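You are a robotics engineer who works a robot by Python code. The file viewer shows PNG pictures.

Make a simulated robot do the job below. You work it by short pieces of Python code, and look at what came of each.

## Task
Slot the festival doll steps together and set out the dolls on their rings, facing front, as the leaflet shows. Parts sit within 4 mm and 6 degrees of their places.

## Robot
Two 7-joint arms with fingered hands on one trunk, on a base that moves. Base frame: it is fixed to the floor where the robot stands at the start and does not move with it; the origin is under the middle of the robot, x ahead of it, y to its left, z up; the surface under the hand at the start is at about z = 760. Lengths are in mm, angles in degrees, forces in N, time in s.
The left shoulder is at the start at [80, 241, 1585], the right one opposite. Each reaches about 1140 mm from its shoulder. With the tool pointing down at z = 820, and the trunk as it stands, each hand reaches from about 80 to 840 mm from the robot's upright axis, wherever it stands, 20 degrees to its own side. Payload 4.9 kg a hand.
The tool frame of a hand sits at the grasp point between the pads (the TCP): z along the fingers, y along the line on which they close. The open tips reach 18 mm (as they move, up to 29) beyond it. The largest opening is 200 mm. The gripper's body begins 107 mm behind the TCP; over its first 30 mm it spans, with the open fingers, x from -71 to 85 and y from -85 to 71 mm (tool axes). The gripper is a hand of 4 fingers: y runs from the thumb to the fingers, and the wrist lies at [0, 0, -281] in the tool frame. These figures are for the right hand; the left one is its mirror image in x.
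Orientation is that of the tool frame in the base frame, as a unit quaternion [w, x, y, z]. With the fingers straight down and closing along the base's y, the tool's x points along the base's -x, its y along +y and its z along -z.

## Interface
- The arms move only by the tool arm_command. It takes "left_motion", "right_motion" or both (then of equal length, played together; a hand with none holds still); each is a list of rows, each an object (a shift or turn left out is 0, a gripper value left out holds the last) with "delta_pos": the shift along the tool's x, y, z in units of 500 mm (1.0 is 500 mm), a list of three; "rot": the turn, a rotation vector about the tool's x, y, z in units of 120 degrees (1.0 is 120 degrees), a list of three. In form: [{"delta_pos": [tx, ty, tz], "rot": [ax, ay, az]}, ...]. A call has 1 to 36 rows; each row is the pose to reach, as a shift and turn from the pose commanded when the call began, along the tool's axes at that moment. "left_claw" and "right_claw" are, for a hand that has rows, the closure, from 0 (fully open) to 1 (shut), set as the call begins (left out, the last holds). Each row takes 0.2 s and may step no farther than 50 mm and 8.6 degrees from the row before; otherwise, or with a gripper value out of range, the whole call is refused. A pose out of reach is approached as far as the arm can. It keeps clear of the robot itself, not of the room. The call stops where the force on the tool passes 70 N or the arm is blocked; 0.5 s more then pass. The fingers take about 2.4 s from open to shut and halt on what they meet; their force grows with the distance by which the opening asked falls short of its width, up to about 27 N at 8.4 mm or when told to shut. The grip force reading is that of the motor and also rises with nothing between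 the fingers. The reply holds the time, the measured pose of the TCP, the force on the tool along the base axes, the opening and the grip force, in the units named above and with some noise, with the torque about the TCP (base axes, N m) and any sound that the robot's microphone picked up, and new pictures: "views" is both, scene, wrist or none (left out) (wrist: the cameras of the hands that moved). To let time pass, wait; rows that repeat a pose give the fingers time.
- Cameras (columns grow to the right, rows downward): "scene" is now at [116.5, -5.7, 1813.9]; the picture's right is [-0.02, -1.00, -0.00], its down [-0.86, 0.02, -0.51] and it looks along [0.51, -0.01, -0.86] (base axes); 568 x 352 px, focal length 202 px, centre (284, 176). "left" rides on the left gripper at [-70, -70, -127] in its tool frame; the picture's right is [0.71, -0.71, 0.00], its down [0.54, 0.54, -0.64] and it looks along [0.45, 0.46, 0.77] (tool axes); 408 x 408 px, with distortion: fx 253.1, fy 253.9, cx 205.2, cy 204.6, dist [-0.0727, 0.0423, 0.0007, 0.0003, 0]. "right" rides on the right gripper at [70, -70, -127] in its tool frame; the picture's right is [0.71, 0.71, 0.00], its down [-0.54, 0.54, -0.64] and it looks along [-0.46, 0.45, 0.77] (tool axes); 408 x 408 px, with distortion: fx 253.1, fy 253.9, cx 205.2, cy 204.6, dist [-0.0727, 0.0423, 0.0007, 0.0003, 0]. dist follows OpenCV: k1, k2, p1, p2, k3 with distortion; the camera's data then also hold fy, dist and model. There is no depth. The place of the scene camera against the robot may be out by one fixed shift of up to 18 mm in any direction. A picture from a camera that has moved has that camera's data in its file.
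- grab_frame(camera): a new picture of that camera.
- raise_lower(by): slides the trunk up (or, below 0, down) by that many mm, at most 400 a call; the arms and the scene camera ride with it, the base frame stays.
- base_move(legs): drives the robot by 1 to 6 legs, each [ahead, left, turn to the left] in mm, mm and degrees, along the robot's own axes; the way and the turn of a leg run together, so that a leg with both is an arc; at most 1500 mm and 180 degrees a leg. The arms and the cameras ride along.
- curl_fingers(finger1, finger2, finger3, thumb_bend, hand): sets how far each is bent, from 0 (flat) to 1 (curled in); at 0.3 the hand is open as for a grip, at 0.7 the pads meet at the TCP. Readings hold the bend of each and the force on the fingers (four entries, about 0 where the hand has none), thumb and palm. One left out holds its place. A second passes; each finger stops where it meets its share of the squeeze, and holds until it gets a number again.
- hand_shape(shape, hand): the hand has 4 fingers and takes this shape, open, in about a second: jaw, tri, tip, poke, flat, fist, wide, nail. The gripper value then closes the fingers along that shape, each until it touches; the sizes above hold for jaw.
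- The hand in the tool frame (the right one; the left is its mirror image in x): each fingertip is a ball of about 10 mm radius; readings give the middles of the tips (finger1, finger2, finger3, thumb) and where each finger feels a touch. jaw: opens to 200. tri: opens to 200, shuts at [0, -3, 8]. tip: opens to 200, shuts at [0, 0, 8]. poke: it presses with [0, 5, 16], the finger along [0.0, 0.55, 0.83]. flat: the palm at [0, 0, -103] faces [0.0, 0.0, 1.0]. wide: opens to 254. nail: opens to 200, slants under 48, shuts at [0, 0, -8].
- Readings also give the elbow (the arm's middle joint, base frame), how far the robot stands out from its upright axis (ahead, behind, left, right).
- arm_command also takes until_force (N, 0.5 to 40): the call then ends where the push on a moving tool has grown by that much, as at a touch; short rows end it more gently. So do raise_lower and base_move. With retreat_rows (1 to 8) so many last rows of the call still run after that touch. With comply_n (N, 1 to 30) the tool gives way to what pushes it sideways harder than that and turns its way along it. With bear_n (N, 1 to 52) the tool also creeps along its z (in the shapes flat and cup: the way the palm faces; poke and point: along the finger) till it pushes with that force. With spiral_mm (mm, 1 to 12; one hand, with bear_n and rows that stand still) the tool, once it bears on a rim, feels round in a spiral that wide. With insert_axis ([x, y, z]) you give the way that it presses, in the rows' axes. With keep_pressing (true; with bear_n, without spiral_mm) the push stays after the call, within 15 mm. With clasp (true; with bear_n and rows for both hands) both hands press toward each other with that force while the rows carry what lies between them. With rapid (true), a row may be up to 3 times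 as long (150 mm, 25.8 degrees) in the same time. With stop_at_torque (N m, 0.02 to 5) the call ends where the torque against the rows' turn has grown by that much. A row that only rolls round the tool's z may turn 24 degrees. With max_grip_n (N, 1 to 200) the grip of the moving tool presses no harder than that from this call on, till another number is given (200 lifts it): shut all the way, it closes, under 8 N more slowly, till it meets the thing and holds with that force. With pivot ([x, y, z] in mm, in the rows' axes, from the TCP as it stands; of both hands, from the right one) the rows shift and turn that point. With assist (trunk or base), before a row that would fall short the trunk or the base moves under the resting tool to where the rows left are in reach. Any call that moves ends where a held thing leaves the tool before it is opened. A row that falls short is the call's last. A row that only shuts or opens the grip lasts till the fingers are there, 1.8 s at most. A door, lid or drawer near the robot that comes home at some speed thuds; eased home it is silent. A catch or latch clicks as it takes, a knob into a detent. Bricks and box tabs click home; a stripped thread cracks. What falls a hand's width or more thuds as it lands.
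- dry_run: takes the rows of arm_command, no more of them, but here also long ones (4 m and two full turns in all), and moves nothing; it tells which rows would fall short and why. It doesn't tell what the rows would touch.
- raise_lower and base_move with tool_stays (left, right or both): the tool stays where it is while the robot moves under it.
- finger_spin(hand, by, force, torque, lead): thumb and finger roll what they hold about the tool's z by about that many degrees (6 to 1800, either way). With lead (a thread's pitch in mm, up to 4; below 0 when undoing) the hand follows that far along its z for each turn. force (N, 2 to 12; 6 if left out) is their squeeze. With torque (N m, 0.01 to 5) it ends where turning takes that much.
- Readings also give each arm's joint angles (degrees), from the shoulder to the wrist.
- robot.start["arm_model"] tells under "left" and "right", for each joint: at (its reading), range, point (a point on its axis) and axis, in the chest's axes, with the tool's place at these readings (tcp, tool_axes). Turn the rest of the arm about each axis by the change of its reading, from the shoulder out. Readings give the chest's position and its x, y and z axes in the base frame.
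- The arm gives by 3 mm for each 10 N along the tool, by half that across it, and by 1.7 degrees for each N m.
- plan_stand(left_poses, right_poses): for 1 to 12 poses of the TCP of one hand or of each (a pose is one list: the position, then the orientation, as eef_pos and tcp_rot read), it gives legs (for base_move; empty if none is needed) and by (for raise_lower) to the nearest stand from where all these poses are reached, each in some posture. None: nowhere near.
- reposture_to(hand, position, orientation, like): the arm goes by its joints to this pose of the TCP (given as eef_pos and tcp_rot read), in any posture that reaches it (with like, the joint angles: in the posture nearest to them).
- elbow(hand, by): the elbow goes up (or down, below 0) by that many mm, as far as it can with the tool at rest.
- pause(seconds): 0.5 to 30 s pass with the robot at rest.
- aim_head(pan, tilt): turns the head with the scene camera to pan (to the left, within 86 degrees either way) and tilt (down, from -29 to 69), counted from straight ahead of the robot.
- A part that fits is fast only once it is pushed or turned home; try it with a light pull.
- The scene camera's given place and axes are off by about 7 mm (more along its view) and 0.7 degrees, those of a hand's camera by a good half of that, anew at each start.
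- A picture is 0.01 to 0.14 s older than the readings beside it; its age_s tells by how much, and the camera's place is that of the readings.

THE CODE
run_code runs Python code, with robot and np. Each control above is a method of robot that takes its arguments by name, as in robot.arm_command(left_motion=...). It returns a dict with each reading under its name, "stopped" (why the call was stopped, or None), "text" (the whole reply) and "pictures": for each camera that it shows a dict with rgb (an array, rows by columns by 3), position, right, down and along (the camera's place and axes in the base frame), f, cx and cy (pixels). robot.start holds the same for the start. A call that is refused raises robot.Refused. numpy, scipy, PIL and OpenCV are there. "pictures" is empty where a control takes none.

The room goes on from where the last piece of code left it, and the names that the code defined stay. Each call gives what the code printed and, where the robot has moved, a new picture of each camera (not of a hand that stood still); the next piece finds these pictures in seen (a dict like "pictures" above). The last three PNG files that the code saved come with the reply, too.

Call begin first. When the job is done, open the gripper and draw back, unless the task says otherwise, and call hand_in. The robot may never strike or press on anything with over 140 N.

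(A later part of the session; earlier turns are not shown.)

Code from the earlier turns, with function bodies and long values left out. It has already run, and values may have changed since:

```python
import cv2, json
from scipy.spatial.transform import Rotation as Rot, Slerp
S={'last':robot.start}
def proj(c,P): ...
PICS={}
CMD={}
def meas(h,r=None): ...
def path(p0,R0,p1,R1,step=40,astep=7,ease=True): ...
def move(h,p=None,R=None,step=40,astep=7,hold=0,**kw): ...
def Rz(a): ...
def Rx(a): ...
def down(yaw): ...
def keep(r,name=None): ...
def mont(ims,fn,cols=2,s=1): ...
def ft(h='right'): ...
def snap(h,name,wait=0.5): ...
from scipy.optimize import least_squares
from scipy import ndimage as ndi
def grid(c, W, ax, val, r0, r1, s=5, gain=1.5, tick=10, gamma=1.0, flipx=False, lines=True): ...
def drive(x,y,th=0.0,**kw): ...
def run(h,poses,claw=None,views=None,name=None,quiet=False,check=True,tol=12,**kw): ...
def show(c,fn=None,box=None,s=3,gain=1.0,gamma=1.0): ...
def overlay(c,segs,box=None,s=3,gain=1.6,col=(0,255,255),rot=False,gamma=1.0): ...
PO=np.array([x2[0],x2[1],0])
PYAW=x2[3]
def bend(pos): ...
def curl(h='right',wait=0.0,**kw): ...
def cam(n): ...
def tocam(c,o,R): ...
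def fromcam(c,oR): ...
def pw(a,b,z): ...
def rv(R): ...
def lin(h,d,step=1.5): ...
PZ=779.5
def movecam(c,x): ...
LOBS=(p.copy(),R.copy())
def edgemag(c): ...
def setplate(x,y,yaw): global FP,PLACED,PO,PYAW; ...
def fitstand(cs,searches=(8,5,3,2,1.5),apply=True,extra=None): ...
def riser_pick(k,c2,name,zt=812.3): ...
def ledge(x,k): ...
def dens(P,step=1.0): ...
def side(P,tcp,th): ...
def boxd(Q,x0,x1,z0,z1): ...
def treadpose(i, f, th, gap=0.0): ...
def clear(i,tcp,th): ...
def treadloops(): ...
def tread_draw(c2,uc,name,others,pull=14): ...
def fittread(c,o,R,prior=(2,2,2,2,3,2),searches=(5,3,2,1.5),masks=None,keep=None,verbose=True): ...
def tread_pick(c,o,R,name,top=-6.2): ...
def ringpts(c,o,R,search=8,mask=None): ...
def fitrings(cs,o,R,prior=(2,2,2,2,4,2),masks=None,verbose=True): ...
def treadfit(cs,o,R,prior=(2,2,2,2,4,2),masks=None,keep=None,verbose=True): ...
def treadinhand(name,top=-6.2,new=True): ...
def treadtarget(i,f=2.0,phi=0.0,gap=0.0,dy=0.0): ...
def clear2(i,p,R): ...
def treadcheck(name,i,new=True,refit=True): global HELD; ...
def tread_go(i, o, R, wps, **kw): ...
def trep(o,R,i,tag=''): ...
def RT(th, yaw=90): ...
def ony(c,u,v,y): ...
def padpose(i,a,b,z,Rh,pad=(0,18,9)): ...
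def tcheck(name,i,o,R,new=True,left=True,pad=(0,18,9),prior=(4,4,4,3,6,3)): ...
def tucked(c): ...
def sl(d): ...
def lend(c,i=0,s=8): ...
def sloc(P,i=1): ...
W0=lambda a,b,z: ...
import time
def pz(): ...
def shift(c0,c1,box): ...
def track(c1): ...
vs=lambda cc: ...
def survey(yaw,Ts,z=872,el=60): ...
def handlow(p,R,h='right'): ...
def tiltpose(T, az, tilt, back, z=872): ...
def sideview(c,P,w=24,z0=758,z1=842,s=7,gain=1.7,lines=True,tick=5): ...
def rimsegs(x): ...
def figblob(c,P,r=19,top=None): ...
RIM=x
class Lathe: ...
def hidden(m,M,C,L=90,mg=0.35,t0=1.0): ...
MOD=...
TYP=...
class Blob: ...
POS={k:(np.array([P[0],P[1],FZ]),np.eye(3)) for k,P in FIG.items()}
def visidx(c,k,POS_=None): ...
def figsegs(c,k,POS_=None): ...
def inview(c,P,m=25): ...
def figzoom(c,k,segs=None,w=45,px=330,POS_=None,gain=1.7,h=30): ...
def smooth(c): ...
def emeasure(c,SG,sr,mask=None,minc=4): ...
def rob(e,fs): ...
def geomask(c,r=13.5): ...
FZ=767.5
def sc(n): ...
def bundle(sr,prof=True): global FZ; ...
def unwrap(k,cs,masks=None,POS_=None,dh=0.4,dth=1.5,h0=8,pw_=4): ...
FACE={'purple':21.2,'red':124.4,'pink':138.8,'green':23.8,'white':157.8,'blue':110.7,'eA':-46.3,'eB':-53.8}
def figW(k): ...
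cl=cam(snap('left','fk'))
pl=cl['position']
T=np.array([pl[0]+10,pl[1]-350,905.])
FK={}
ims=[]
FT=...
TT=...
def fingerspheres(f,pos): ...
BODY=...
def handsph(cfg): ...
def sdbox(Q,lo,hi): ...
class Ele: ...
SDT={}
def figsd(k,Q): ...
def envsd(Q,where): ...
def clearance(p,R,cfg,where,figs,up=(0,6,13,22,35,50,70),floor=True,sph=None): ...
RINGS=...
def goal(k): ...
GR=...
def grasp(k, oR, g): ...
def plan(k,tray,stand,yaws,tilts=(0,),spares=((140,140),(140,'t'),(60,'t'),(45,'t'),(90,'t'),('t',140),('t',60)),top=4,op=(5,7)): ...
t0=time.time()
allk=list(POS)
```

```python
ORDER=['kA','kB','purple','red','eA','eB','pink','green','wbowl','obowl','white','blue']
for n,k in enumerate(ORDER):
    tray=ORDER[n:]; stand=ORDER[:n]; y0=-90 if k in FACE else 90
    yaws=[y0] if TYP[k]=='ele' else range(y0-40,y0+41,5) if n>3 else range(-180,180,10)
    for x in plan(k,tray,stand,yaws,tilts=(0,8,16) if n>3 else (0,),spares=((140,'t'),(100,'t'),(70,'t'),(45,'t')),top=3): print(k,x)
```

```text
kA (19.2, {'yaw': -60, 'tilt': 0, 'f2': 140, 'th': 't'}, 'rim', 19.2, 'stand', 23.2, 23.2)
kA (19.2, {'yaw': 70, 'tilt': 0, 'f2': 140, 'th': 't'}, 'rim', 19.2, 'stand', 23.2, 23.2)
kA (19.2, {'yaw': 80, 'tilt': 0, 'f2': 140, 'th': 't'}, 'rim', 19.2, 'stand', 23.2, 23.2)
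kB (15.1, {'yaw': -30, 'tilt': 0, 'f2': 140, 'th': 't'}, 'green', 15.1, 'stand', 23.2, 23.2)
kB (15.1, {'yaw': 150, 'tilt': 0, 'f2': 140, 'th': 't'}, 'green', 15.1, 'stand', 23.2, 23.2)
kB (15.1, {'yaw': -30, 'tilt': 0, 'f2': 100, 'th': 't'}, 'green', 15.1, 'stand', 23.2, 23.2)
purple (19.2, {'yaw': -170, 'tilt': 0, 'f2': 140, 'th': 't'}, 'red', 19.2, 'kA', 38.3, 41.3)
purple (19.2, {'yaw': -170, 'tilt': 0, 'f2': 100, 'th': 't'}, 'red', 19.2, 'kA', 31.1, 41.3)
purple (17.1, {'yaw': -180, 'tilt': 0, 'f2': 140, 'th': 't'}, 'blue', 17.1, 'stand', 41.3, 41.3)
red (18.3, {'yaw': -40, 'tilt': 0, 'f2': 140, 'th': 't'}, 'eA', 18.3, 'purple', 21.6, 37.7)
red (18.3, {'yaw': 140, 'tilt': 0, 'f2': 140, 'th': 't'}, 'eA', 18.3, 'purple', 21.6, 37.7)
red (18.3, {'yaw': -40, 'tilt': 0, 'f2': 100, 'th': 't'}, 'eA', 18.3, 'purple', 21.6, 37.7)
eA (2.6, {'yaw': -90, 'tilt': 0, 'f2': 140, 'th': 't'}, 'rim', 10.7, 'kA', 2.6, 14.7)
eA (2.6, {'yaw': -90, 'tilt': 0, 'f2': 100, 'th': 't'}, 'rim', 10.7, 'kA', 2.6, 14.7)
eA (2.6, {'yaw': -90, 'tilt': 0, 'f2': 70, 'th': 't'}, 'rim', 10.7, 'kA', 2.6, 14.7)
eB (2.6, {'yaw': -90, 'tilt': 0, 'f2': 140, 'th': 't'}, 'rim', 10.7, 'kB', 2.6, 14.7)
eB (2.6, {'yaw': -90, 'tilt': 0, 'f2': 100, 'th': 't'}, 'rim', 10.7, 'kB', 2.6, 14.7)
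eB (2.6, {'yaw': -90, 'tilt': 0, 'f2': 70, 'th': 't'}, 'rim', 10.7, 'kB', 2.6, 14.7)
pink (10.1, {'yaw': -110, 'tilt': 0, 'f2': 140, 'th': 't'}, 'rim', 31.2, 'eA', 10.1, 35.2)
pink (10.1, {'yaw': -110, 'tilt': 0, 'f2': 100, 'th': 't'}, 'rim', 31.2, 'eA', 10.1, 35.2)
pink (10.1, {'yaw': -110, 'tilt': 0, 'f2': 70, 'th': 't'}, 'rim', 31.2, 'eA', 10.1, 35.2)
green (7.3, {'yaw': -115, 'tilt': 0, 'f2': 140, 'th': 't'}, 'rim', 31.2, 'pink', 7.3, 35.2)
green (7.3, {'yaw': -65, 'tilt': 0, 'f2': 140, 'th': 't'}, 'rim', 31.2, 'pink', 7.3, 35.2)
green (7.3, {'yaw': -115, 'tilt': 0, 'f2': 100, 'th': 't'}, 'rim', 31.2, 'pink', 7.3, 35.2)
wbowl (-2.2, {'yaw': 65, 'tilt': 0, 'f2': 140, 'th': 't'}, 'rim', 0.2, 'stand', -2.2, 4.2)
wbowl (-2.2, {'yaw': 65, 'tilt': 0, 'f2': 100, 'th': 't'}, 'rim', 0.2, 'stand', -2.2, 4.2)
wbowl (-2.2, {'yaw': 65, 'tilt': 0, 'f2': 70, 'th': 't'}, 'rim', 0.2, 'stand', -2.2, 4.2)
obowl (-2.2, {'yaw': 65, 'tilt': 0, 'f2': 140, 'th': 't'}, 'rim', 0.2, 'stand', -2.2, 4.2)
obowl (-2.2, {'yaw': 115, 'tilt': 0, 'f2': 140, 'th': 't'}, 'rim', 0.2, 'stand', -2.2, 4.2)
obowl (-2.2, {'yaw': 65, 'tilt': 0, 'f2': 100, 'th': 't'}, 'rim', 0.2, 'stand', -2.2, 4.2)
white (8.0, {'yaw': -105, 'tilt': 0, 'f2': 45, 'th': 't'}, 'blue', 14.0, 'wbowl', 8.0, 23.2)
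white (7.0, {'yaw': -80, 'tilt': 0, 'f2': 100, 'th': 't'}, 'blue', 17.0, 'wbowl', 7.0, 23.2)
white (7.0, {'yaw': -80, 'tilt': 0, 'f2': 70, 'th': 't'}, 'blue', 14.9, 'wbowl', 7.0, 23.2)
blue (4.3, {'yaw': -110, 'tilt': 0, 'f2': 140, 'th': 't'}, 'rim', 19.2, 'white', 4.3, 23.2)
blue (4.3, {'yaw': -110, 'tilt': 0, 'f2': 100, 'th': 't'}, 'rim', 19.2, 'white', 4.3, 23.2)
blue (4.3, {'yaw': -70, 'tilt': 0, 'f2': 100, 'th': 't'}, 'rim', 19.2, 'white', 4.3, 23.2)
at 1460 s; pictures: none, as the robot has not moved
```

```python
def grasp(k,oR,g):
    o,Ro=oR; R=Ro@down(g['yaw'])@Rx(g.get('tilt',0)); return o+Ro@np.array(g.get('at',GR[TYP[k]][0]),float)-R@[0,0,9.0],R
print(rv(grasp('kA',(np.zeros(3),np.eye(3)),dict(yaw=90,tilt=15))[1]@down(90).T))
TRAY=dict(POS); ONST={}
def msegs(c,k,o,R,others):
    m=MOD[TYP[k]]; SG=m.segs(R.T@(c['position']-o)); M=o+SG.mean(1)@R.T; ok=np.ones(len(SG),bool)
    for j,(oj,Rj) in others.items():
        if j!=k and np.linalg.norm(oj-o)<150: ok&=~hidden(MOD[TYP[j]],(M-oj)@Rj,Rj.T@(c['position']-oj),L=170,mg=-1.5)
    return SG[ok]
def sphmask(c,sph=None,tcp=None,grow=1.5,cfg=None):
    p,R=tcp or c['tcp']; M=np.zeros((408,408),np.uint8)
    cfg=cfg or [('t' if t[2]<-30 else float(np.array(t)@e)) for t,e in zip(c['tips'],([1,0,0],[0,1,0],[-1,0,0],[0,-1,0]))]
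    H=np.concatenate([fingerspheres(f,q) for f,q in enumerate(cfg)]); Q=p+H[:,:3]@R.T; Z=(Q-c['position'])@c['along']; uv=proj(c,Q)
    for z,q,r in zip(Z,uv,H[:,3]):
        if z>25 and np.abs(q).max()<900: cv2.circle(M,(int(q[0]*8),int(q[1]*8)),int((r+grow)*253/z*8),1,-1,shift=3)
    M[322:]=1; return M>0
def figfit(cs,k,o,R,others,prior=(3,3,0.7,0.1,0.1,0.01),srs=(5,3,2,1.5),masks=None,pivot=(0,0,0),verbose=True):
    masks=masks or [sphmask(c) for c in cs]; pv=np.array(pivot,float); x=np.zeros(6)
    def pose(x):
        Rr=Rot.from_rotvec(np.radians(x[3:])).as_matrix()@R; return o+x[:3]+R@pv-Rr@pv,Rr
    for sr in srs:
        oo,Rr=pose(x); OB=[]
        for c,m in zip(cs,masks):
            SG=msegs(c,k,oo,Rr,others); J,uv,nn=emeasure(c,oo+SG@Rr.T,sr,m); OB.append((c,SG[J].mean(1),uv,nn))
        def e(x):
            oo,Rr=pose(x); return np.concatenate([((proj(c,oo+M@Rr.T)-uv)*nn).sum(1) for c,M,uv,nn in OB if len(M)])
        x=least_squares(lambda x:np.r_[rob(e(x),max(0.4,0.25*sr)),x/np.array(prior)],x).x
    E=e(x)
    if verbose: print(k,'fit',x.round(2).tolist(),'n',[len(b[1]) for b in OB],'med',np.median(np.abs(E)).round(2))
    return pose(x)
def refcamfig(c,figs,prior=(2,2,2),srs=(4,2.5,1.5),extra=None):
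    m=sphmask(c); x=np.zeros(3); ks=[k for k in figs if hasattr(MOD[TYP[k]],'segs') and inview(c,figs[k][0]+[0,0,20])]
    SG=np.concatenate([figs[k][0]+msegs(c,k,*figs[k],figs)@figs[k][1].T for k in ks])
    for sr in srs:
        J,uv,nn=emeasure(c,SG-x,sr,m); M=SG[J].mean(1)
        x=least_squares(lambda x:np.r_[rob(((proj(c,M-x)-uv)*nn).sum(1),max(0.4,0.25*sr)),x/np.array(prior)],x).x
    print('cam shift',x.round(1),'from',len(ks),'figures'); return movecam(c,np.r_[x,0,0,0])
def fzoom(c,k,o,R,others,w=50,px=500,extra=(),gain=1.8,h=25,rot=True):
    Q=o+R@[0,0,h]; u,v=proj(c,Q)[0]; n=int(w*253/((Q-c['position'])@c['along'])); u,v=int(u),int(v)
    return overlay(c,list(o+msegs(c,k,o,R,others)@R.T)+list(extra),box=(u-n,v-n,u+n,v+n),s=px/(2*n),gain=gain,rot=rot)
def setfing(pos,g,wait=0.5,spare=True):
    kw=dict(finger1=bend(pos),finger3=bend(pos))
    if spare: kw.update({n:(1.0 if q=='t' else 0.0 if q>=139 else bend(q)) for n,q in (('finger2',g['f2']),('thumb_bend',g['th']))})
    return curl(wait=wait,**kw)
def yawof(R): return float((np.degrees(np.arctan2(R[1,1],R[0,1]))-90+250)%360-250)
def turn(p,R,step=35,astep=7.5):
    y0,y1=yawof(CMD['right'][1]),yawof(R); p0=CMD['right'][0]; p=np.array(p,float)
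    if abs(y1-y0)>150: move('right',(p0+p)/2,down((y0+y1)/2),step=step,astep=astep,quiet=True)
    return move('right',p,R,step=step,astep=astep,quiet=True)
def aim(k,g,name,dz,others=None):
    c=refcamfig(cam(snap('right',name)),TRAY); o,R=figfit([c],k,*TRAY[k],TRAY,prior=(2,2,0.3,0.05,0.05,3 if TYP[k]=='ele' else 0.01),srs=(2.5,2,1.5))
    pt,Rt=grasp(k,(o,R),g); d=pt+[0,0,dz]-c['tcp'][0]; print('off',d.round(1),'turn',rv(Rt@c['tcp'][1].T)); fzoom(c,k,o,R,TRAY,w=70,px=700).save('a.png'); return d,c
def approach(k,g):
    p,R=grasp(k,TRAY[k],g); r=GR[TYP[k]][1]+9
    turn([p[0],p[1],930],R); setfing(r+6,g,wait=1.0); setfing(r+6,g,wait=0.5)
    move('right',p+[0,0,50],R,step=20,quiet=True); move('right',p+[0,0,25],R,step=6,until_force=2.5,quiet=True)
    return aim(k,g,k+'_a',25)
for x in plan('kA',list(TRAY),[],(70,80,90),spares=((140,100),(140,120),(100,100),(140,'t')),top=12): print(x)
```

```text
[-0.0, -15.0, 0.0]
(19.2, {'yaw': 70, 'tilt': 0, 'f2': 140, 'th': 120}, 'rim', 19.2, 'stand', 23.2, 23.2)
(19.2, {'yaw': 80, 'tilt': 0, 'f2': 140, 'th': 120}, 'rim', 19.2, 'stand', 23.2, 23.2)
(19.2, {'yaw': 70, 'tilt': 0, 'f2': 140, 'th': 't'}, 'rim', 19.2, 'stand', 23.2, 23.2)
(19.2, {'yaw': 80, 'tilt': 0, 'f2': 140, 'th': 't'}, 'rim', 19.2, 'stand', 23.2, 23.2)
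(18.9, {'yaw': 90, 'tilt': 0, 'f2': 140, 'th': 120}, 'red', 18.9, 'stand', 23.2, 23.2)
(18.9, {'yaw': 90, 'tilt': 0, 'f2': 140, 'th': 't'}, 'red', 18.9, 'stand', 23.2, 23.2)
(13.3, {'yaw': 70, 'tilt': 0, 'f2': 140, 'th': 100}, 'obowl', 13.3, 'stand', 23.2, 23.2)
(13.3, {'yaw': 70, 'tilt': 0, 'f2': 100, 'th': 100}, 'obowl', 13.3, 'stand', 23.2, 23.2)
(6.1, {'yaw': 80, 'tilt': 0, 'f2': 140, 'th': 100}, 'obowl', 6.1, 'stand', 23.2, 23.2)
(6.1, {'yaw': 80, 'tilt': 0, 'f2': 100, 'th': 100}, 'obowl', 6.1, 'stand', 23.2, 23.2)
(4.6, {'yaw': 90, 'tilt': 0, 'f2': 140, 'th': 100}, 'obowl', 4.6, 'stand', 23.2, 23.2)
(4.6, {'yaw': 90, 'tilt': 0, 'f2': 100, 'th': 100}, 'obowl', 4.6, 'stand', 23.2, 23.2)
at 1460 s; pictures: none, as the robot has not moved
```

```python
G={'kA':dict(yaw=80,tilt=0,f2=140,th='t')}
curl(finger1=bend(60),finger3=bend(60),finger2=0.0,thumb_bend=1.0,wait=2.0)
move('right',[720,-200,950],down(40),quiet=True)
k='kA'; d,c=approach(k,G[k])
```

```text
fingers w=76.2 bend=[0.5, 0.01, 0.5, 1.0] tips=[[59.8, -0.2, 7.0], [0.0, 139.7, -10.3], [-59.7, 0.2, 8.9], [-0.3, 34.7, -51.2]] ff=[0.1, 0.0, 0.0, 0.0, 0.0, 0.1]
fingers w=57.0 bend=[0.64, 0.01, 0.64, 0.99] tips=[[25.3, -0.4, 8.0], [0.0, 139.7, -10.3], [-25.3, 0.3, 8.3], [-0.6, 34.7, -48.9]] ff=[0.0, 0.0, 0.0, 0.1, 0.0, 0.0]
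fingers w=56.0 bend=[0.64, 0.01, 0.64, 0.99] tips=[[25.3, -0.4, 8.0], [0.0, 139.7, -10.3], [-25.3, 0.3, 8.3], [-0.1, 34.5, -48.3]] ff=[0.1, 0.1, 0.1, 0.1, 0.0, 0.0]
cam shift [-0.5  0.7  0.3] from 4 figures
kA fit [0.0, 0.02, 0.01, -0.0, 0.0, 0.0] n [60] med 0.3
off [-0.8  2.  -0.2] turn [-0.0, 0.0, 0.07]
at 1476 s; pictures: scene, right, a.png
```

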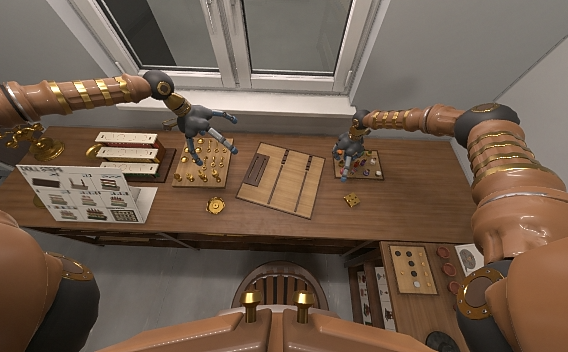

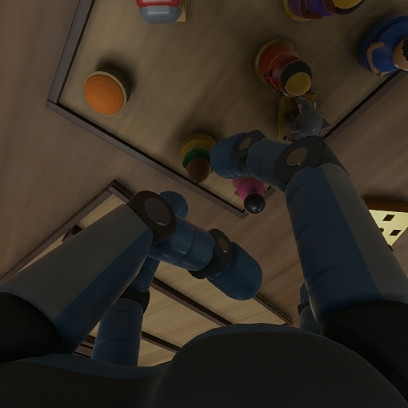

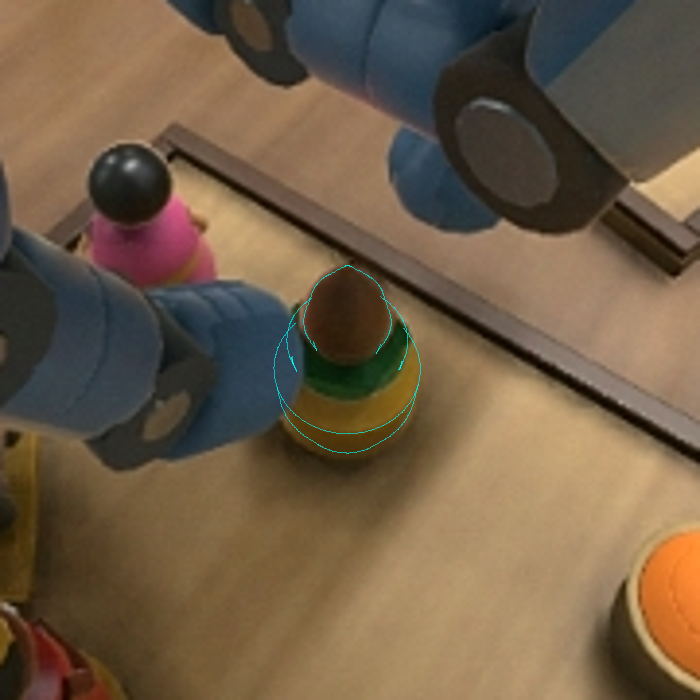

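```python
GR['kal']=((0,0,38.0),8.1)
def godown(k,g,d,dz=25):
    run('right',lin('right',[d[0],d[1],0],1.0),quiet=True)
    r=run('right',lin('right',[0,0,d[2]-dz],2.0),until_force=2.0,quiet=True)
    return aim(k,g,k+'_b',0)
d,c=godown(k,G[k],d+[0,0,2.5])
```

```text
cam shift [-1.3 -0.2  1. ] from 4 figures
kA fit [0.17, -0.17, 0.01, -0.0, -0.0, 0.0] n [61] med 0.46
off [ 1.4 -0.2  1.2] turn [-0.0, -0.0, 0.07]
at 1480 s; pictures: scene, right, a.png
```

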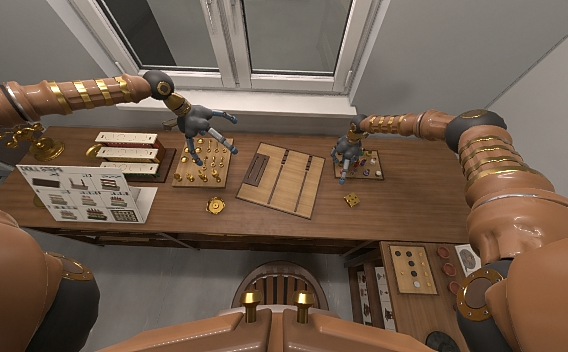

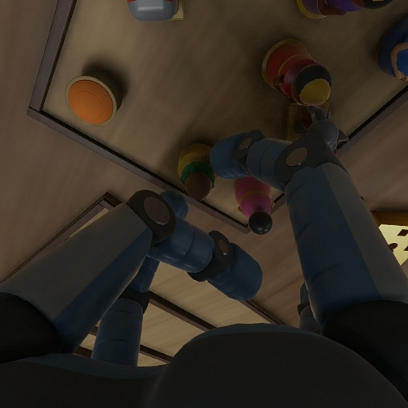

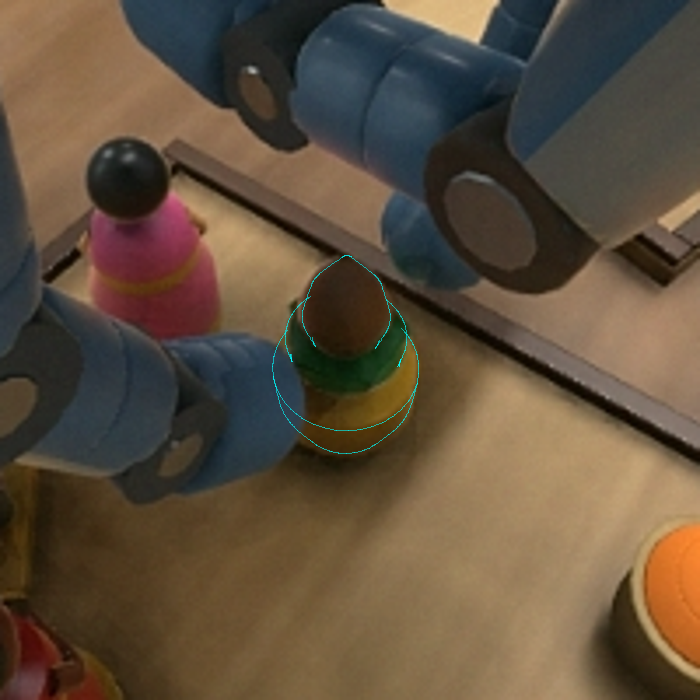

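```python
def pinch(k,g,d=None,sq=3.5):
    if d is not None and np.abs(d).max()>0.7: run('right',lin('right',d,1.0),quiet=True)
    r=GR[TYP[k]][1]+9
    for pos in (r+2.5,r-0.5,r-sq):
        setfing(pos,g,wait=0,spare=False)
    q=keep(robot.pause(seconds=0.5)); print(q['right_finger forces'],q['right_touch'],q['right_mean force'],q['right_fingertips'][0],q['right_fingertips'][2]); return q
q=pinch(k,G[k],d*0.6)
c=cam(snap('right',k+'_c')); fzoom(c,k,*TRAY[k],TRAY,w=70,px=700).save('a.png')
```

```text
fingers w=54.3 bend=[0.66, 0.01, 0.66, 1.0] tips=[[20.3, -1.1, 8.6], [0.0, 139.7, -10.3], [-19.5, -0.6, 8.3], [-0.3, 33.9, -47.2]] ff=[0.0, 0.0, 0.0, 0.0, 0.0, 0.0]
fingers w=53.2 bend=[0.67, 0.01, 0.67, 0.99] tips=[[16.9, 0.0, 8.1], [0.0, 139.7, -10.3], [-17.1, 1.2, 9.1], [-0.5, 34.9, -49.1]] ff=[1.8, 0.1, 1.8, 0.0, 0.0, 0.0]
fingers w=54.8 bend=[0.67, 0.01, 0.67, 1.0] tips=[[15.8, 0.3, 10.0], [0.0, 139.7, -10.3], [-16.5, -0.2, 9.5], [0.5, 33.7, -48.3]] ff=[7.0, 0.0, 7.4, 0.1, 0.0, 0.0]
[7.0, 0.0, 7.4, 0.0, 0.0, 0.0] [[8.2, 0.9, 12.6], None, [-9.4, 1.0, 12.1], None] [-1.27, 1.1, 5.55] [15.8, 0.3, 10.0] [-16.5, -0.2, 9.5]
at 1485 s; pictures: scene, right, a.png
```

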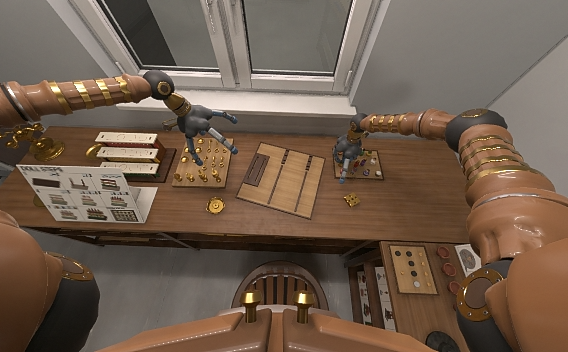

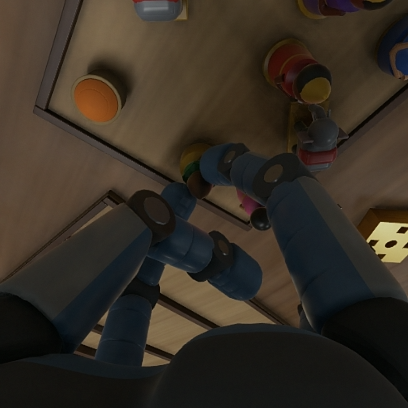

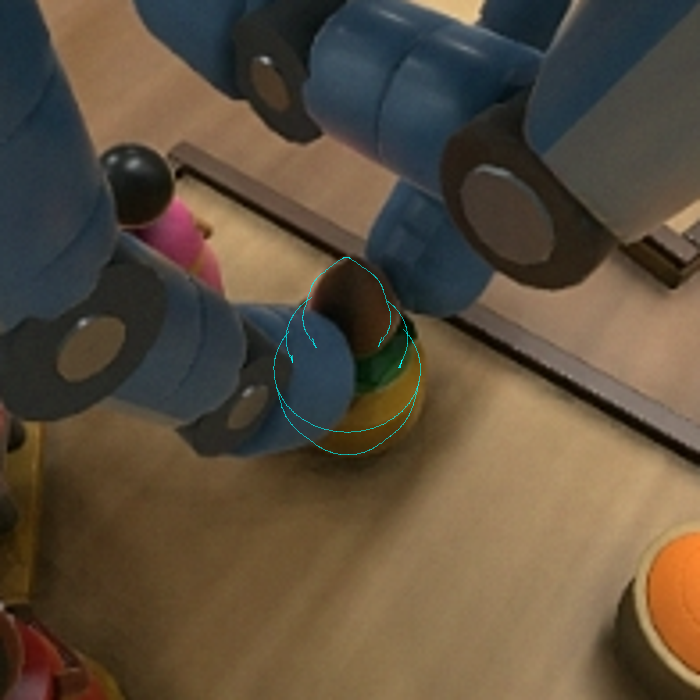

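```python
def inhand(k,g,name,oR=None,others={},prior=(2,2,2,4,4,0.01),new=True,px=700):
    c=cam(snap('right',name) if new else name); p,Rt=c['tcp']
    if oR is None:
        R=Rt@(down(g['yaw'])@Rx(g.get('tilt',0))).T; o=p+Rt@[0,0,11.0]-R@np.array(g.get('at',GR[TYP[k]][0]),float)
    else: o,R=fromcam(c,oR)
    pv=np.array(g.get('at',GR[TYP[k]][0]),float)
    o,R=figfit([c],k,o,R,others,prior=prior,pivot=pv,srs=(4,3,2,1.5))
    q=S['last']; print('grip point in tool',(Rt.T@(o+R@pv-p)).round(1),'axis',np.degrees(R[:2,2]).round(1),'base z',o[2].round(1),q['right_finger forces'],q['right_touch'],q['right_mean force'])
    fzoom(c,k,o,R,others,w=60,px=px).save('a.png'); return tocam(c,o,R)
run('right',lin('right',[0,0,12],1.0),quiet=True)
HELD=inhand(k,G[k],k+'_d',others=TRAY)
```

```text
kA fit [0.95, 0.39, 0.2, -3.13, 0.25, 0.0] n [43] med 0.25
grip point in tool [-0.5 -0.9 10.8] axis [0.3 3.1] base z 777.4 [5.0, 0.0, 4.9, 0.0, 0.1, 0.1] [[8.9, 1.8, 12.5], None, [-9.3, -2.3, 11.8], None] [-0.34, 0.17, -0.19]
at 1488 s; pictures: scene, right, a.png
```

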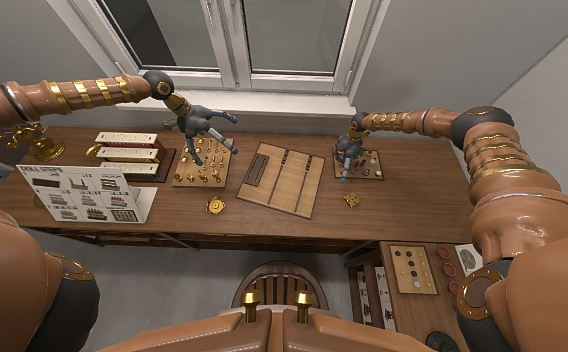

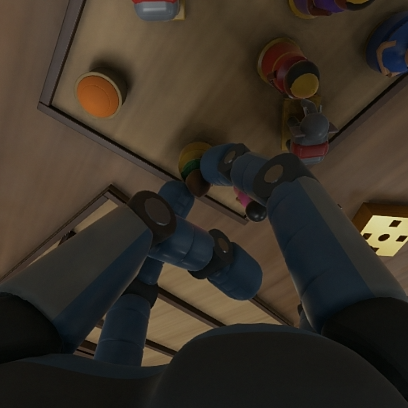

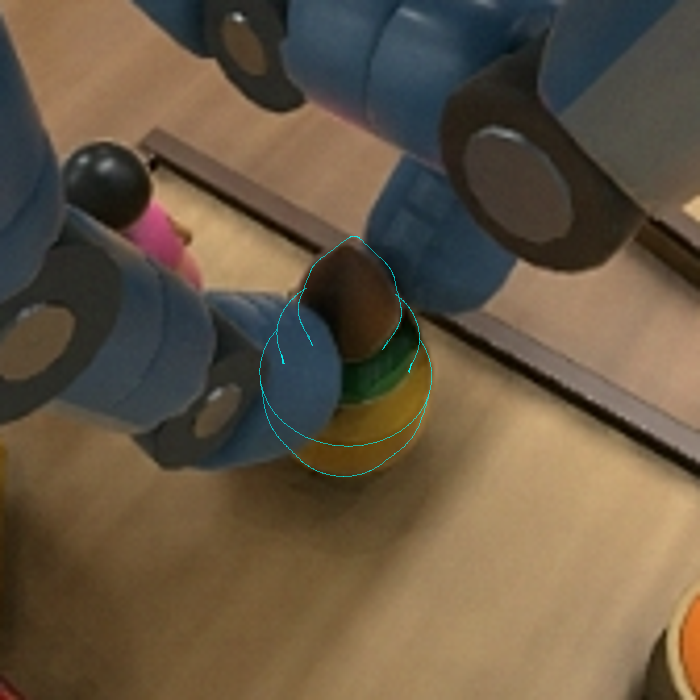

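```python
c0=cam(k+'_d'); robot.pause(seconds=15)
H2=inhand(k,G[k],k+'_e',oR=HELD,others=TRAY); print(shift(c0,cam(k+'_e'),(183,150,205,195)),ft('right'))
```

```text
kA fit [0.05, 0.68, 0.47, -1.82, 0.16, 0.0] n [44] med 0.22
grip point in tool [-1.2 -0.8 10.3] axis [0.4 4.9] base z 777.9 [4.9, 0.0, 4.9, 0.0, 0.1, 0.0] [[8.4, 1.7, 12.7], None, [-8.6, -2.5, 12.2], None] [0.33, 0.16, 0.0]
[ 0. -0.] fingers w=55.0 bend=[0.66, 0.01, 0.67, 1.0] tips=[[15.8, 0.3, 10.0], [0.0, 139.7, -10.3], [-15.6, -3.2, 10.0], [-0.4, 34.9, -50.3]] ff=[4.9, 0.0, 4.9, 0.0, 0.1, 0.0]
at 1504 s; pictures: scene, a.png
```

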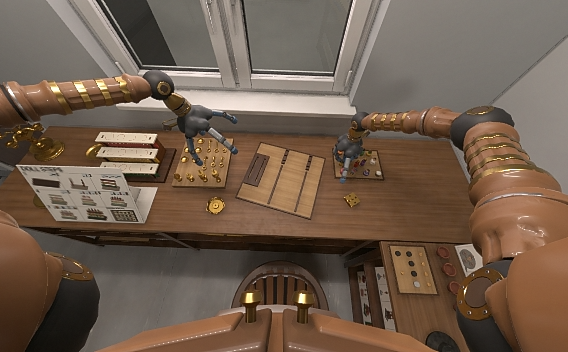

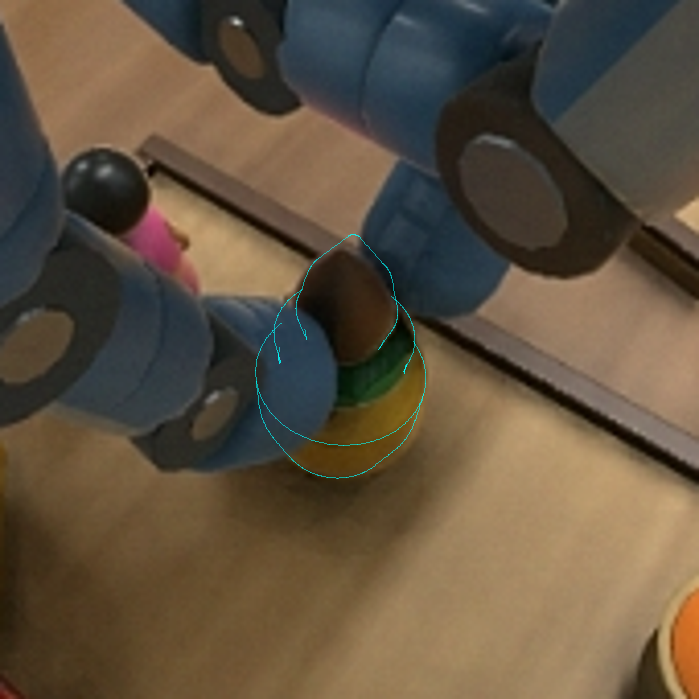

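```python
def cfgof(c): return [('t' if t[2]<-30 else float(np.array(t)@e)) for t,e in zip(c['tips'],([1,0,0],[0,1,0],[-1,0,0],[0,-1,0]))]
def handworld(c):
    p,R=c['tcp']; out=[]
    for f,(q,t) in enumerate(zip(cfgof(c),c['tips'])):
        H=fingerspheres(f,q); ax=1 if f in (0,2) else 0; H[:,ax]+=t[ax]*np.clip((H[:,2]+105)/113,0,1); out.append(H)
    H=np.concatenate(out+[BODY[:9]]); return np.c_[p+H[:,:3]@R.T,H[:,3]]
def sphocc(C,M,H,grow=1.8):
    d=M-C; L=np.linalg.norm(d,axis=1); d=d/L[:,None]; t=np.clip((H[:,:3]-C)@d.T,0,L[None]-3); return (np.linalg.norm(H[:,None,:3]-C-t[...,None]*d[None],axis=2)<H[:,3:4]+grow).any(0)
def msegs(c,k,o,R,others):
    m=MOD[TYP[k]]; SG=m.segs(R.T@(c['position']-o)); M=o+SG.mean(1)@R.T; ok=np.ones(len(SG),bool)
    for j,(oj,Rj) in others.items():
        if j!=k and np.linalg.norm(oj-o)<150: ok&=~hidden(MOD[TYP[j]],(M-oj)@Rj,Rj.T@(c['position']-oj),L=170,mg=-1.5)
    for H in [handworld(c)]+c.get('occ',[]): ok&=~sphocc(c['position'],M,H)
    return SG[ok]
BOT=np.zeros((408,408),bool); BOT[322:]=True
def sphmask(c,*a,**k): return BOT
HELD=inhand(k,G[k],k+'_e',others=TRAY,new=False)
def tostand(R):
    run('right',lin('right',[0,0,75],6),quiet=True); p=CMD['right'][0]
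    move('right',[p[0],p[1],990],step=20,quiet=True); b=S['last']['robot x, y, heading']
    turn([750,b[1]-130,1085],R,step=25,astep=5); drive(50,715); print(ft('right'))
del TRAY[k]
tostand(grasp(k,goal(k),G[k])[1])
```

```text
kA fit [1.02, 0.13, 0.07, -2.54, 0.36, -0.0] n [45] med 0.24
grip point in tool [-0.3 -1.  10.9] axis [0.4 2.5] base z 777.2 [4.9, 0.0, 4.9, 0.0, 0.1, 0.0] [[8.4, 1.7, 12.7], None, [-8.6, -2.5, 12.2], None] [0.33, 0.16, 0.0]
base [51.9, 709.6, -0.8] None L [ 706.3  976.6 1075.3] R [ 753.5  570.  1086.2]
fingers w=55.1 bend=[0.66, 0.01, 0.67, 1.0] tips=[[15.8, 0.3, 10.0], [0.0, 139.7, -10.3], [-15.6, -3.2, 10.0], [0.5, 33.9, -47.7]] ff=[4.7, 0.1, 4.9, 0.0, 0.0, 0.1]
at 1517 s; pictures: scene, right, left, a.png
```

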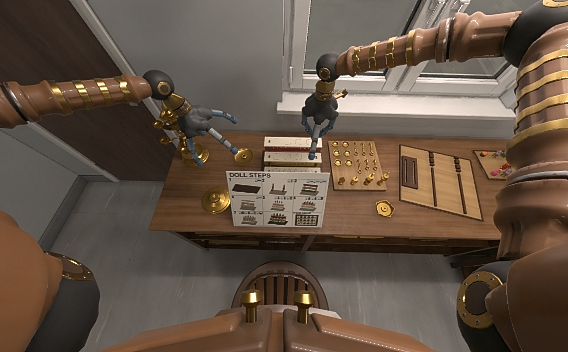

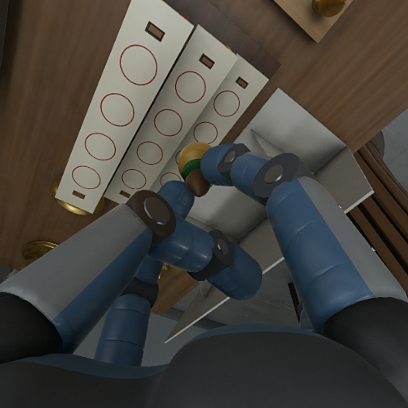

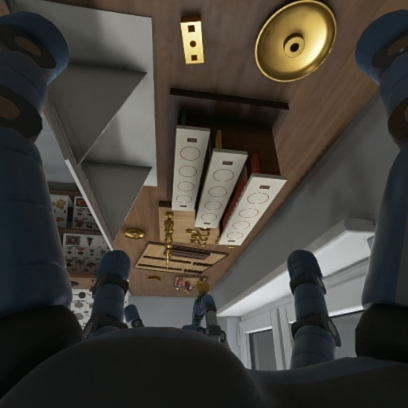

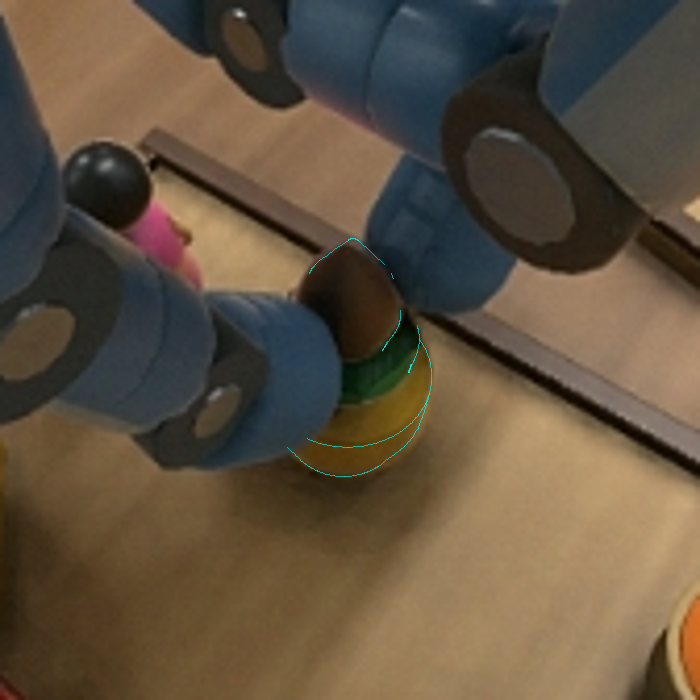

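```python
def boxhid(C,M):
    d=C-M; d/=np.linalg.norm(d,axis=1)[:,None]; Q=((M[:,None]+d[:,None]*np.arange(2,150,2.0)[None,:,None])-PO)@Rz(PYAW)
    return np.any([(sdbox(Q,[-91+62*i,-145,PZ+45*(i+1)],[-33+62*i,145,PZ+45*(i+1)+8])<0.3).any(1)|(sdbox(Q,[-84+62*i,-143,PZ],[-78+62*i,143,PZ+45*(i+1)])<0.3).any(1)|(sdbox(np.abs(Q*[0,1,0])+Q*[1,0,1],[-93+62*i,116,PZ],[93,124,PZ+45*(i+1)])<0.3).any(1) for i in range(3)],0)
def freevis(c,M,figs):
    ok=~boxhid(c['position'],M)
    for H in [handworld(c)]+c.get('occ',[]): ok&=~sphocc(c['position'],M,H,3.0)
    for j,(oj,Rj) in figs.items():
        Q=(M-oj)@Rj; d=Rj.T@(c['position']-oj)-Q; d/=np.linalg.norm(d,axis=1)[:,None]; ok&=figsd(j,Q[:,None]+d[:,None]*np.arange(0,170,3.0)[None,:,None]).min(1)>1.5
    uv=proj(c,M); return ok&((M-c['position'])@c['along']>40)&(uv>8).all(1)&(uv[:,0]<399)&(uv[:,1]<318)&((M-c['position'])@c['along']>0.68*np.linalg.norm(M-c['position'],axis=1))
def standfeat():
    th=np.arange(36)*np.pi/18; RP=[];RD_=[];SG=[]
    for i in range(3):
        z=PZ+45*(i+1)+8; a=-62+62*i
        for b in (84,28,-28,-84):
            for t in th: RP.append(pw(a+18.7*np.cos(t),b+18.7*np.sin(t),z)); RD_.append(Rz(PYAW)@[np.cos(t),np.sin(t),0])
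        for e in (-1,1):
            SG+=[(pw(a+29*e,b,z),pw(a+29*e,b+8,z),e) for b in np.arange(-140,140,8.0)]
    return np.array(RP),np.array(RD_),SG
def rmeasure(c,P,D,sr):
    a=ndi.gaussian_filter(c['rgb'].astype(np.float32),(0.5,0.5,0)); red=(a[...,0]-a[...,1])/(a[...,0]+8); ss=np.arange(-sr-2,sr+2.01,0.125)
    p=proj(c,P); T=np.cross(D,[0,0,1]); t=proj(c,P+T*0.1)-p; t/=np.linalg.norm(t,axis=1)[:,None]; n=np.c_[-t[:,1],t[:,0]]
    X=p[:,None,None]+ss[None,None,:,None]*n[:,None,None]+np.array([-0.8,0,0.8])[None,:,None,None]*t[:,None,None]
    pr=ndi.map_coordinates(red,[X[...,1],X[...,0]],order=3,prefilter=False).mean(1); g=pr[:,16:-16]-np.maximum(pr[:,:-32],pr[:,32:]); j=g.argmax(1); r=np.arange(len(P)); ok=(g[r,j]>0.04)&(j>0)&(j<g.shape[1]-1)
    w=np.array([np.clip(pr[i,j[i]+4:j[i]+29]-(pr[i,j[i]+16]-0.6*g[i,j[i]]),0,None) for i in r]); cen=ss[j+16]+(w*np.arange(-12,13)).sum(1)/(w.sum(1)+1e-9)*0.125
    return np.nonzero(ok)[0],(p+n*cen[:,None])[ok],n[ok]
def standcam(c,figs,verbose=True,prior=(2.5,2.5,2.5,0.3,0.3,0.4)):
    RP,RD_,_=standfeat(); ok=freevis(c,RP,figs); RP,RD_=RP[ok],RD_[ok]; x=np.zeros(6)
    for sr in (6,3,1.5):
        J,uv,nn=rmeasure(movecam(c,x),RP,RD_,sr); e=lambda x:((proj(movecam(c,x),RP[J])-uv)*nn).sum(1)
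        x=least_squares(lambda x:np.r_[rob(e(x),max(0.4,0.25*sr)),x/np.array(prior)],x).x
    if verbose: print('stand cam',c['hand'],x.round(2).tolist(),'n',len(J),'med',np.median(np.abs(e(x))).round(2))
    d=movecam(c,x); d['rings']=[(P-np.cross(D,[0,0,1])*1.0,P+np.cross(D,[0,0,1])*1.0) for P,D in zip(RP,RD_)]; return d
def hover(k,g,name,refit=True):
    global HELD
    c=cam(snap('right',name)); o,R=fromcam(c,HELD); pv=np.array(g.get('at',GR[TYP[k]][0]),float)
    c=standcam(c,{**ONST,k:(o,R)}); o,R=fromcam(c,HELD)
    if refit: o,R=figfit([c],k,o,R,ONST,prior=(0.7,0.7,0.7,1.5,1.5,2 if TYP[k]=='ele' else 0.01),pivot=pv,srs=(3,2,1.5)); HELD=tocam(c,o,R)
    go,gR=goal(k); q=S['last']; print('base off',(Rz(-PYAW)@(o-go)).round(1),'turn',rv(R@gR.T),q['right_finger forces'],q['right_mean force'],q['right_fingertips'][0],q['right_fingertips'][2])
    fzoom(c,k,o,R,ONST,w=75,px=750,extra=c['rings'],gain=1.4).save('a.png'); return c,o,R
def bring(k,c,o,R,dz,step=2.0,F=2.0,level=0.6,back=0.0,dyaw=None):
    go,gR=goal(k); w=Rot.from_matrix(gR@R.T).as_rotvec()*[level,level,1]
    if dyaw is not None: w[2]=np.radians(dyaw)
    dR=Rot.from_rotvec(w).as_matrix(); pm=c['tcp'][0]; p0,R0=CMD['right']
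    return run('right',path(p0,R0,p0+(go+[-back,0,dz]+dR@(pm-o)-pm),dR@R0,step,1.5,False),until_force=F,quiet=True)
move('left',LOBS[0]+[40,45,130],LOBS[1],quiet=True)
p,R=grasp(k,goal(k),G[k]); move('right',p+[0,0,110],R,step=20,quiet=True); move('right',p+[0,0,28],R,step=10,quiet=True)
c,o,R=hover(k,G[k],k+'_f')
```

```text
stand cam right [-0.15, -0.86, -0.82, 0.16, -0.13, -0.19] n 197 med 0.21
kA fit [0.19, -0.01, -0.17, 0.91, 0.54, -0.0] n [51] med 0.25
base off [ 2.  -2.3 25.2] turn [-1.73, 0.52, -0.38] [4.6, 0.0, 4.7, 0.0, 0.0, 0.0] [-0.43, 0.22, -0.63] [15.8, 0.3, 10.0] [-15.6, -3.2, 10.0]
at 1525 s; pictures: scene, right, left, a.png
```

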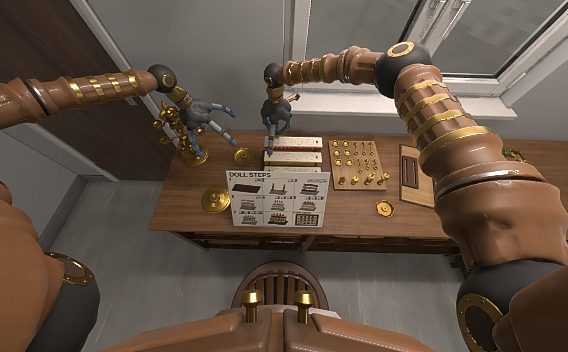

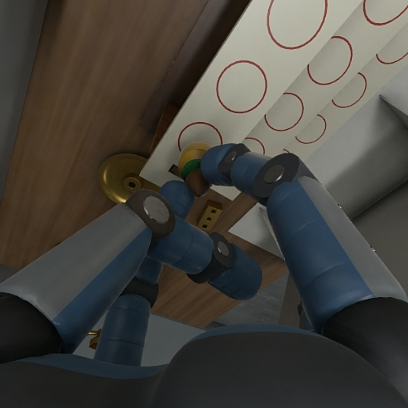

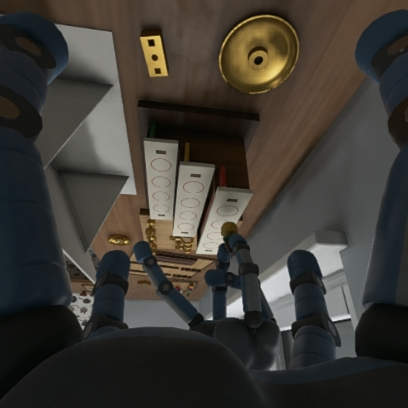

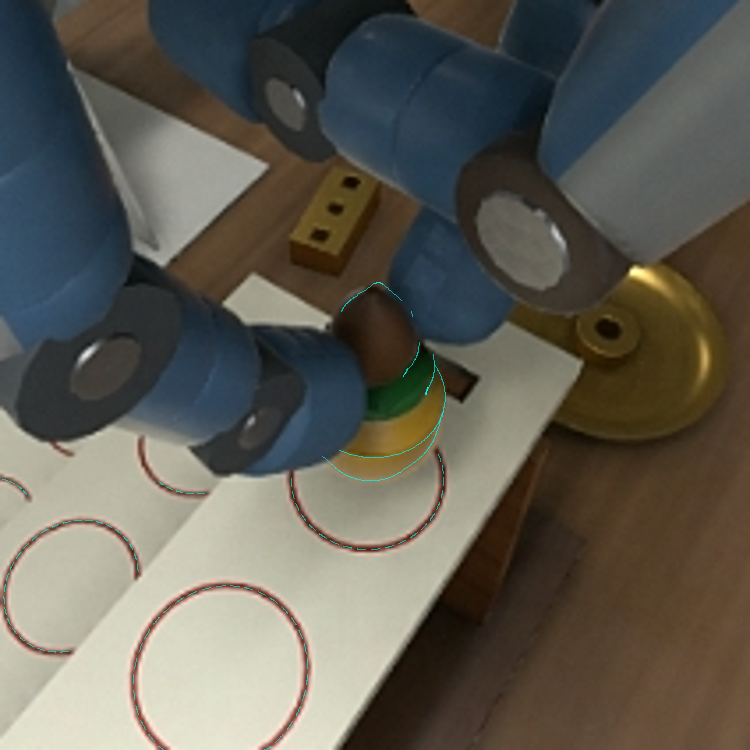

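```python
import time, inspect
r=bring(k,c,o,R,4); print(r['stopped'] if r else r, ft('right'))
c,o,R=hover(k,G[k],k+'_g')
```

```text
None fingers w=54.9 bend=[0.66, 0.01, 0.67, 0.99] tips=[[15.8, 0.3, 10.0], [0.0, 139.7, -10.3], [-15.6, -3.2, 10.0], [0.7, 34.9, -48.3]] ff=[4.6, 0.0, 4.7, 0.0, 0.0, 0.0]
stand cam right [-1.16, 0.84, -1.02, 0.15, -0.07, -0.09] n 177 med 0.21
kA fit [0.01, -0.19, -0.07, 0.4, -0.35, 0.0] n [47] med 0.29
base off [-2.3 -1.4  3.8] turn [-0.39, 0.3, 0.09] [4.6, 0.0, 4.8, 0.1, 0.0, 0.0] [0.41, 0.32, -0.1] [15.8, 0.3, 10.0] [-15.6, -3.2, 10.0]
at 1528 s; pictures: scene, right, a.png
```

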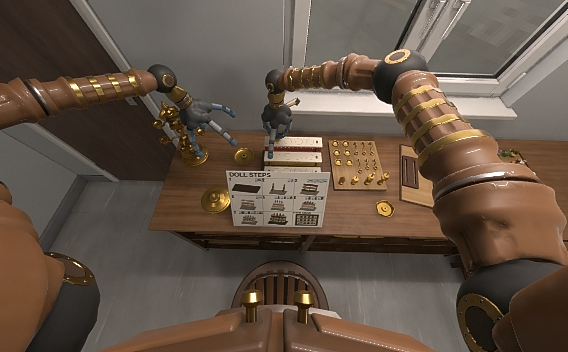

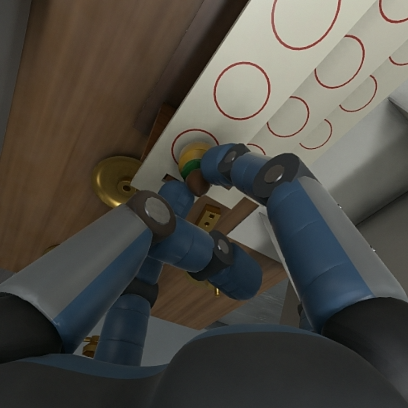

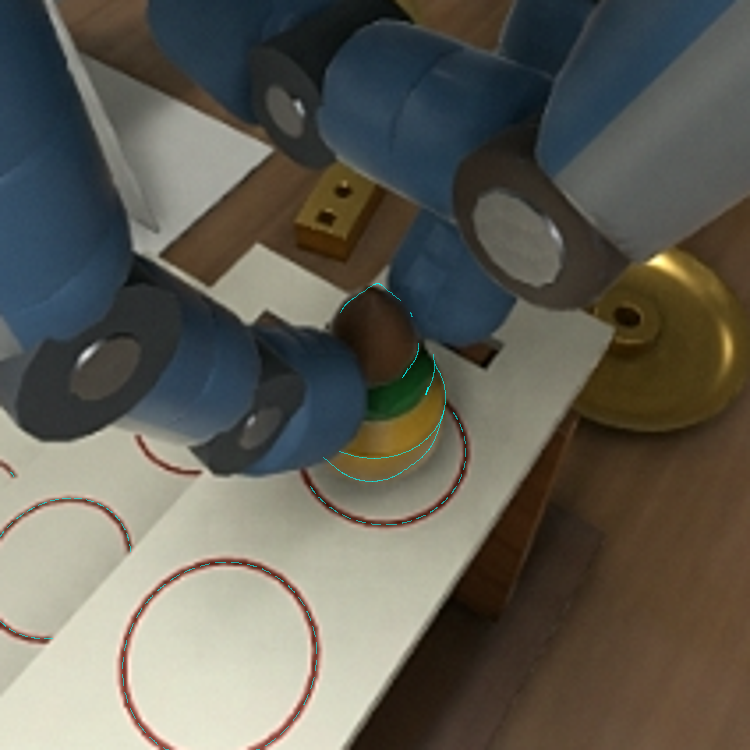

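```python
print(CMD['right'][0], c['tcp'][0])
r=bring(k,c,o,R,2.5,step=1.0); print(r['stopped'] if r else r, ft('right'))
c,o,R=hover(k,G[k],k+'_h'); print(CMD['right'][0], c['tcp'][0])
```

```text
[829.2 738.2 976.3] [828.2 735.4 975.3]
None fingers w=54.6 bend=[0.66, 0.01, 0.67, 1.0] tips=[[15.8, 0.3, 10.0], [0.0, 139.7, -10.3], [-15.6, -3.2, 10.0], [-0.1, 34.5, -47.8]] ff=[4.6, 0.0, 4.7, 0.0, 0.1, 0.0]
stand cam right [0.51, -1.38, -0.46, 0.16, -0.1, -0.23] n 168 med 0.17
kA fit [-0.13, -0.24, -0.12, 0.98, -0.56, 0.0] n [54] med 0.3
base off [0.3 0.6 2.2] turn [0.96, -0.72, 0.09] [4.5, 0.0, 4.7, 0.1, 0.0, 0.0] [0.07, 0.29, -0.39] [15.8, 0.3, 10.0] [-15.6, -3.2, 10.0]
[831.4 739.4 974.9] [829.8 737.3 974. ]
at 1530 s; pictures: scene, a.png
```

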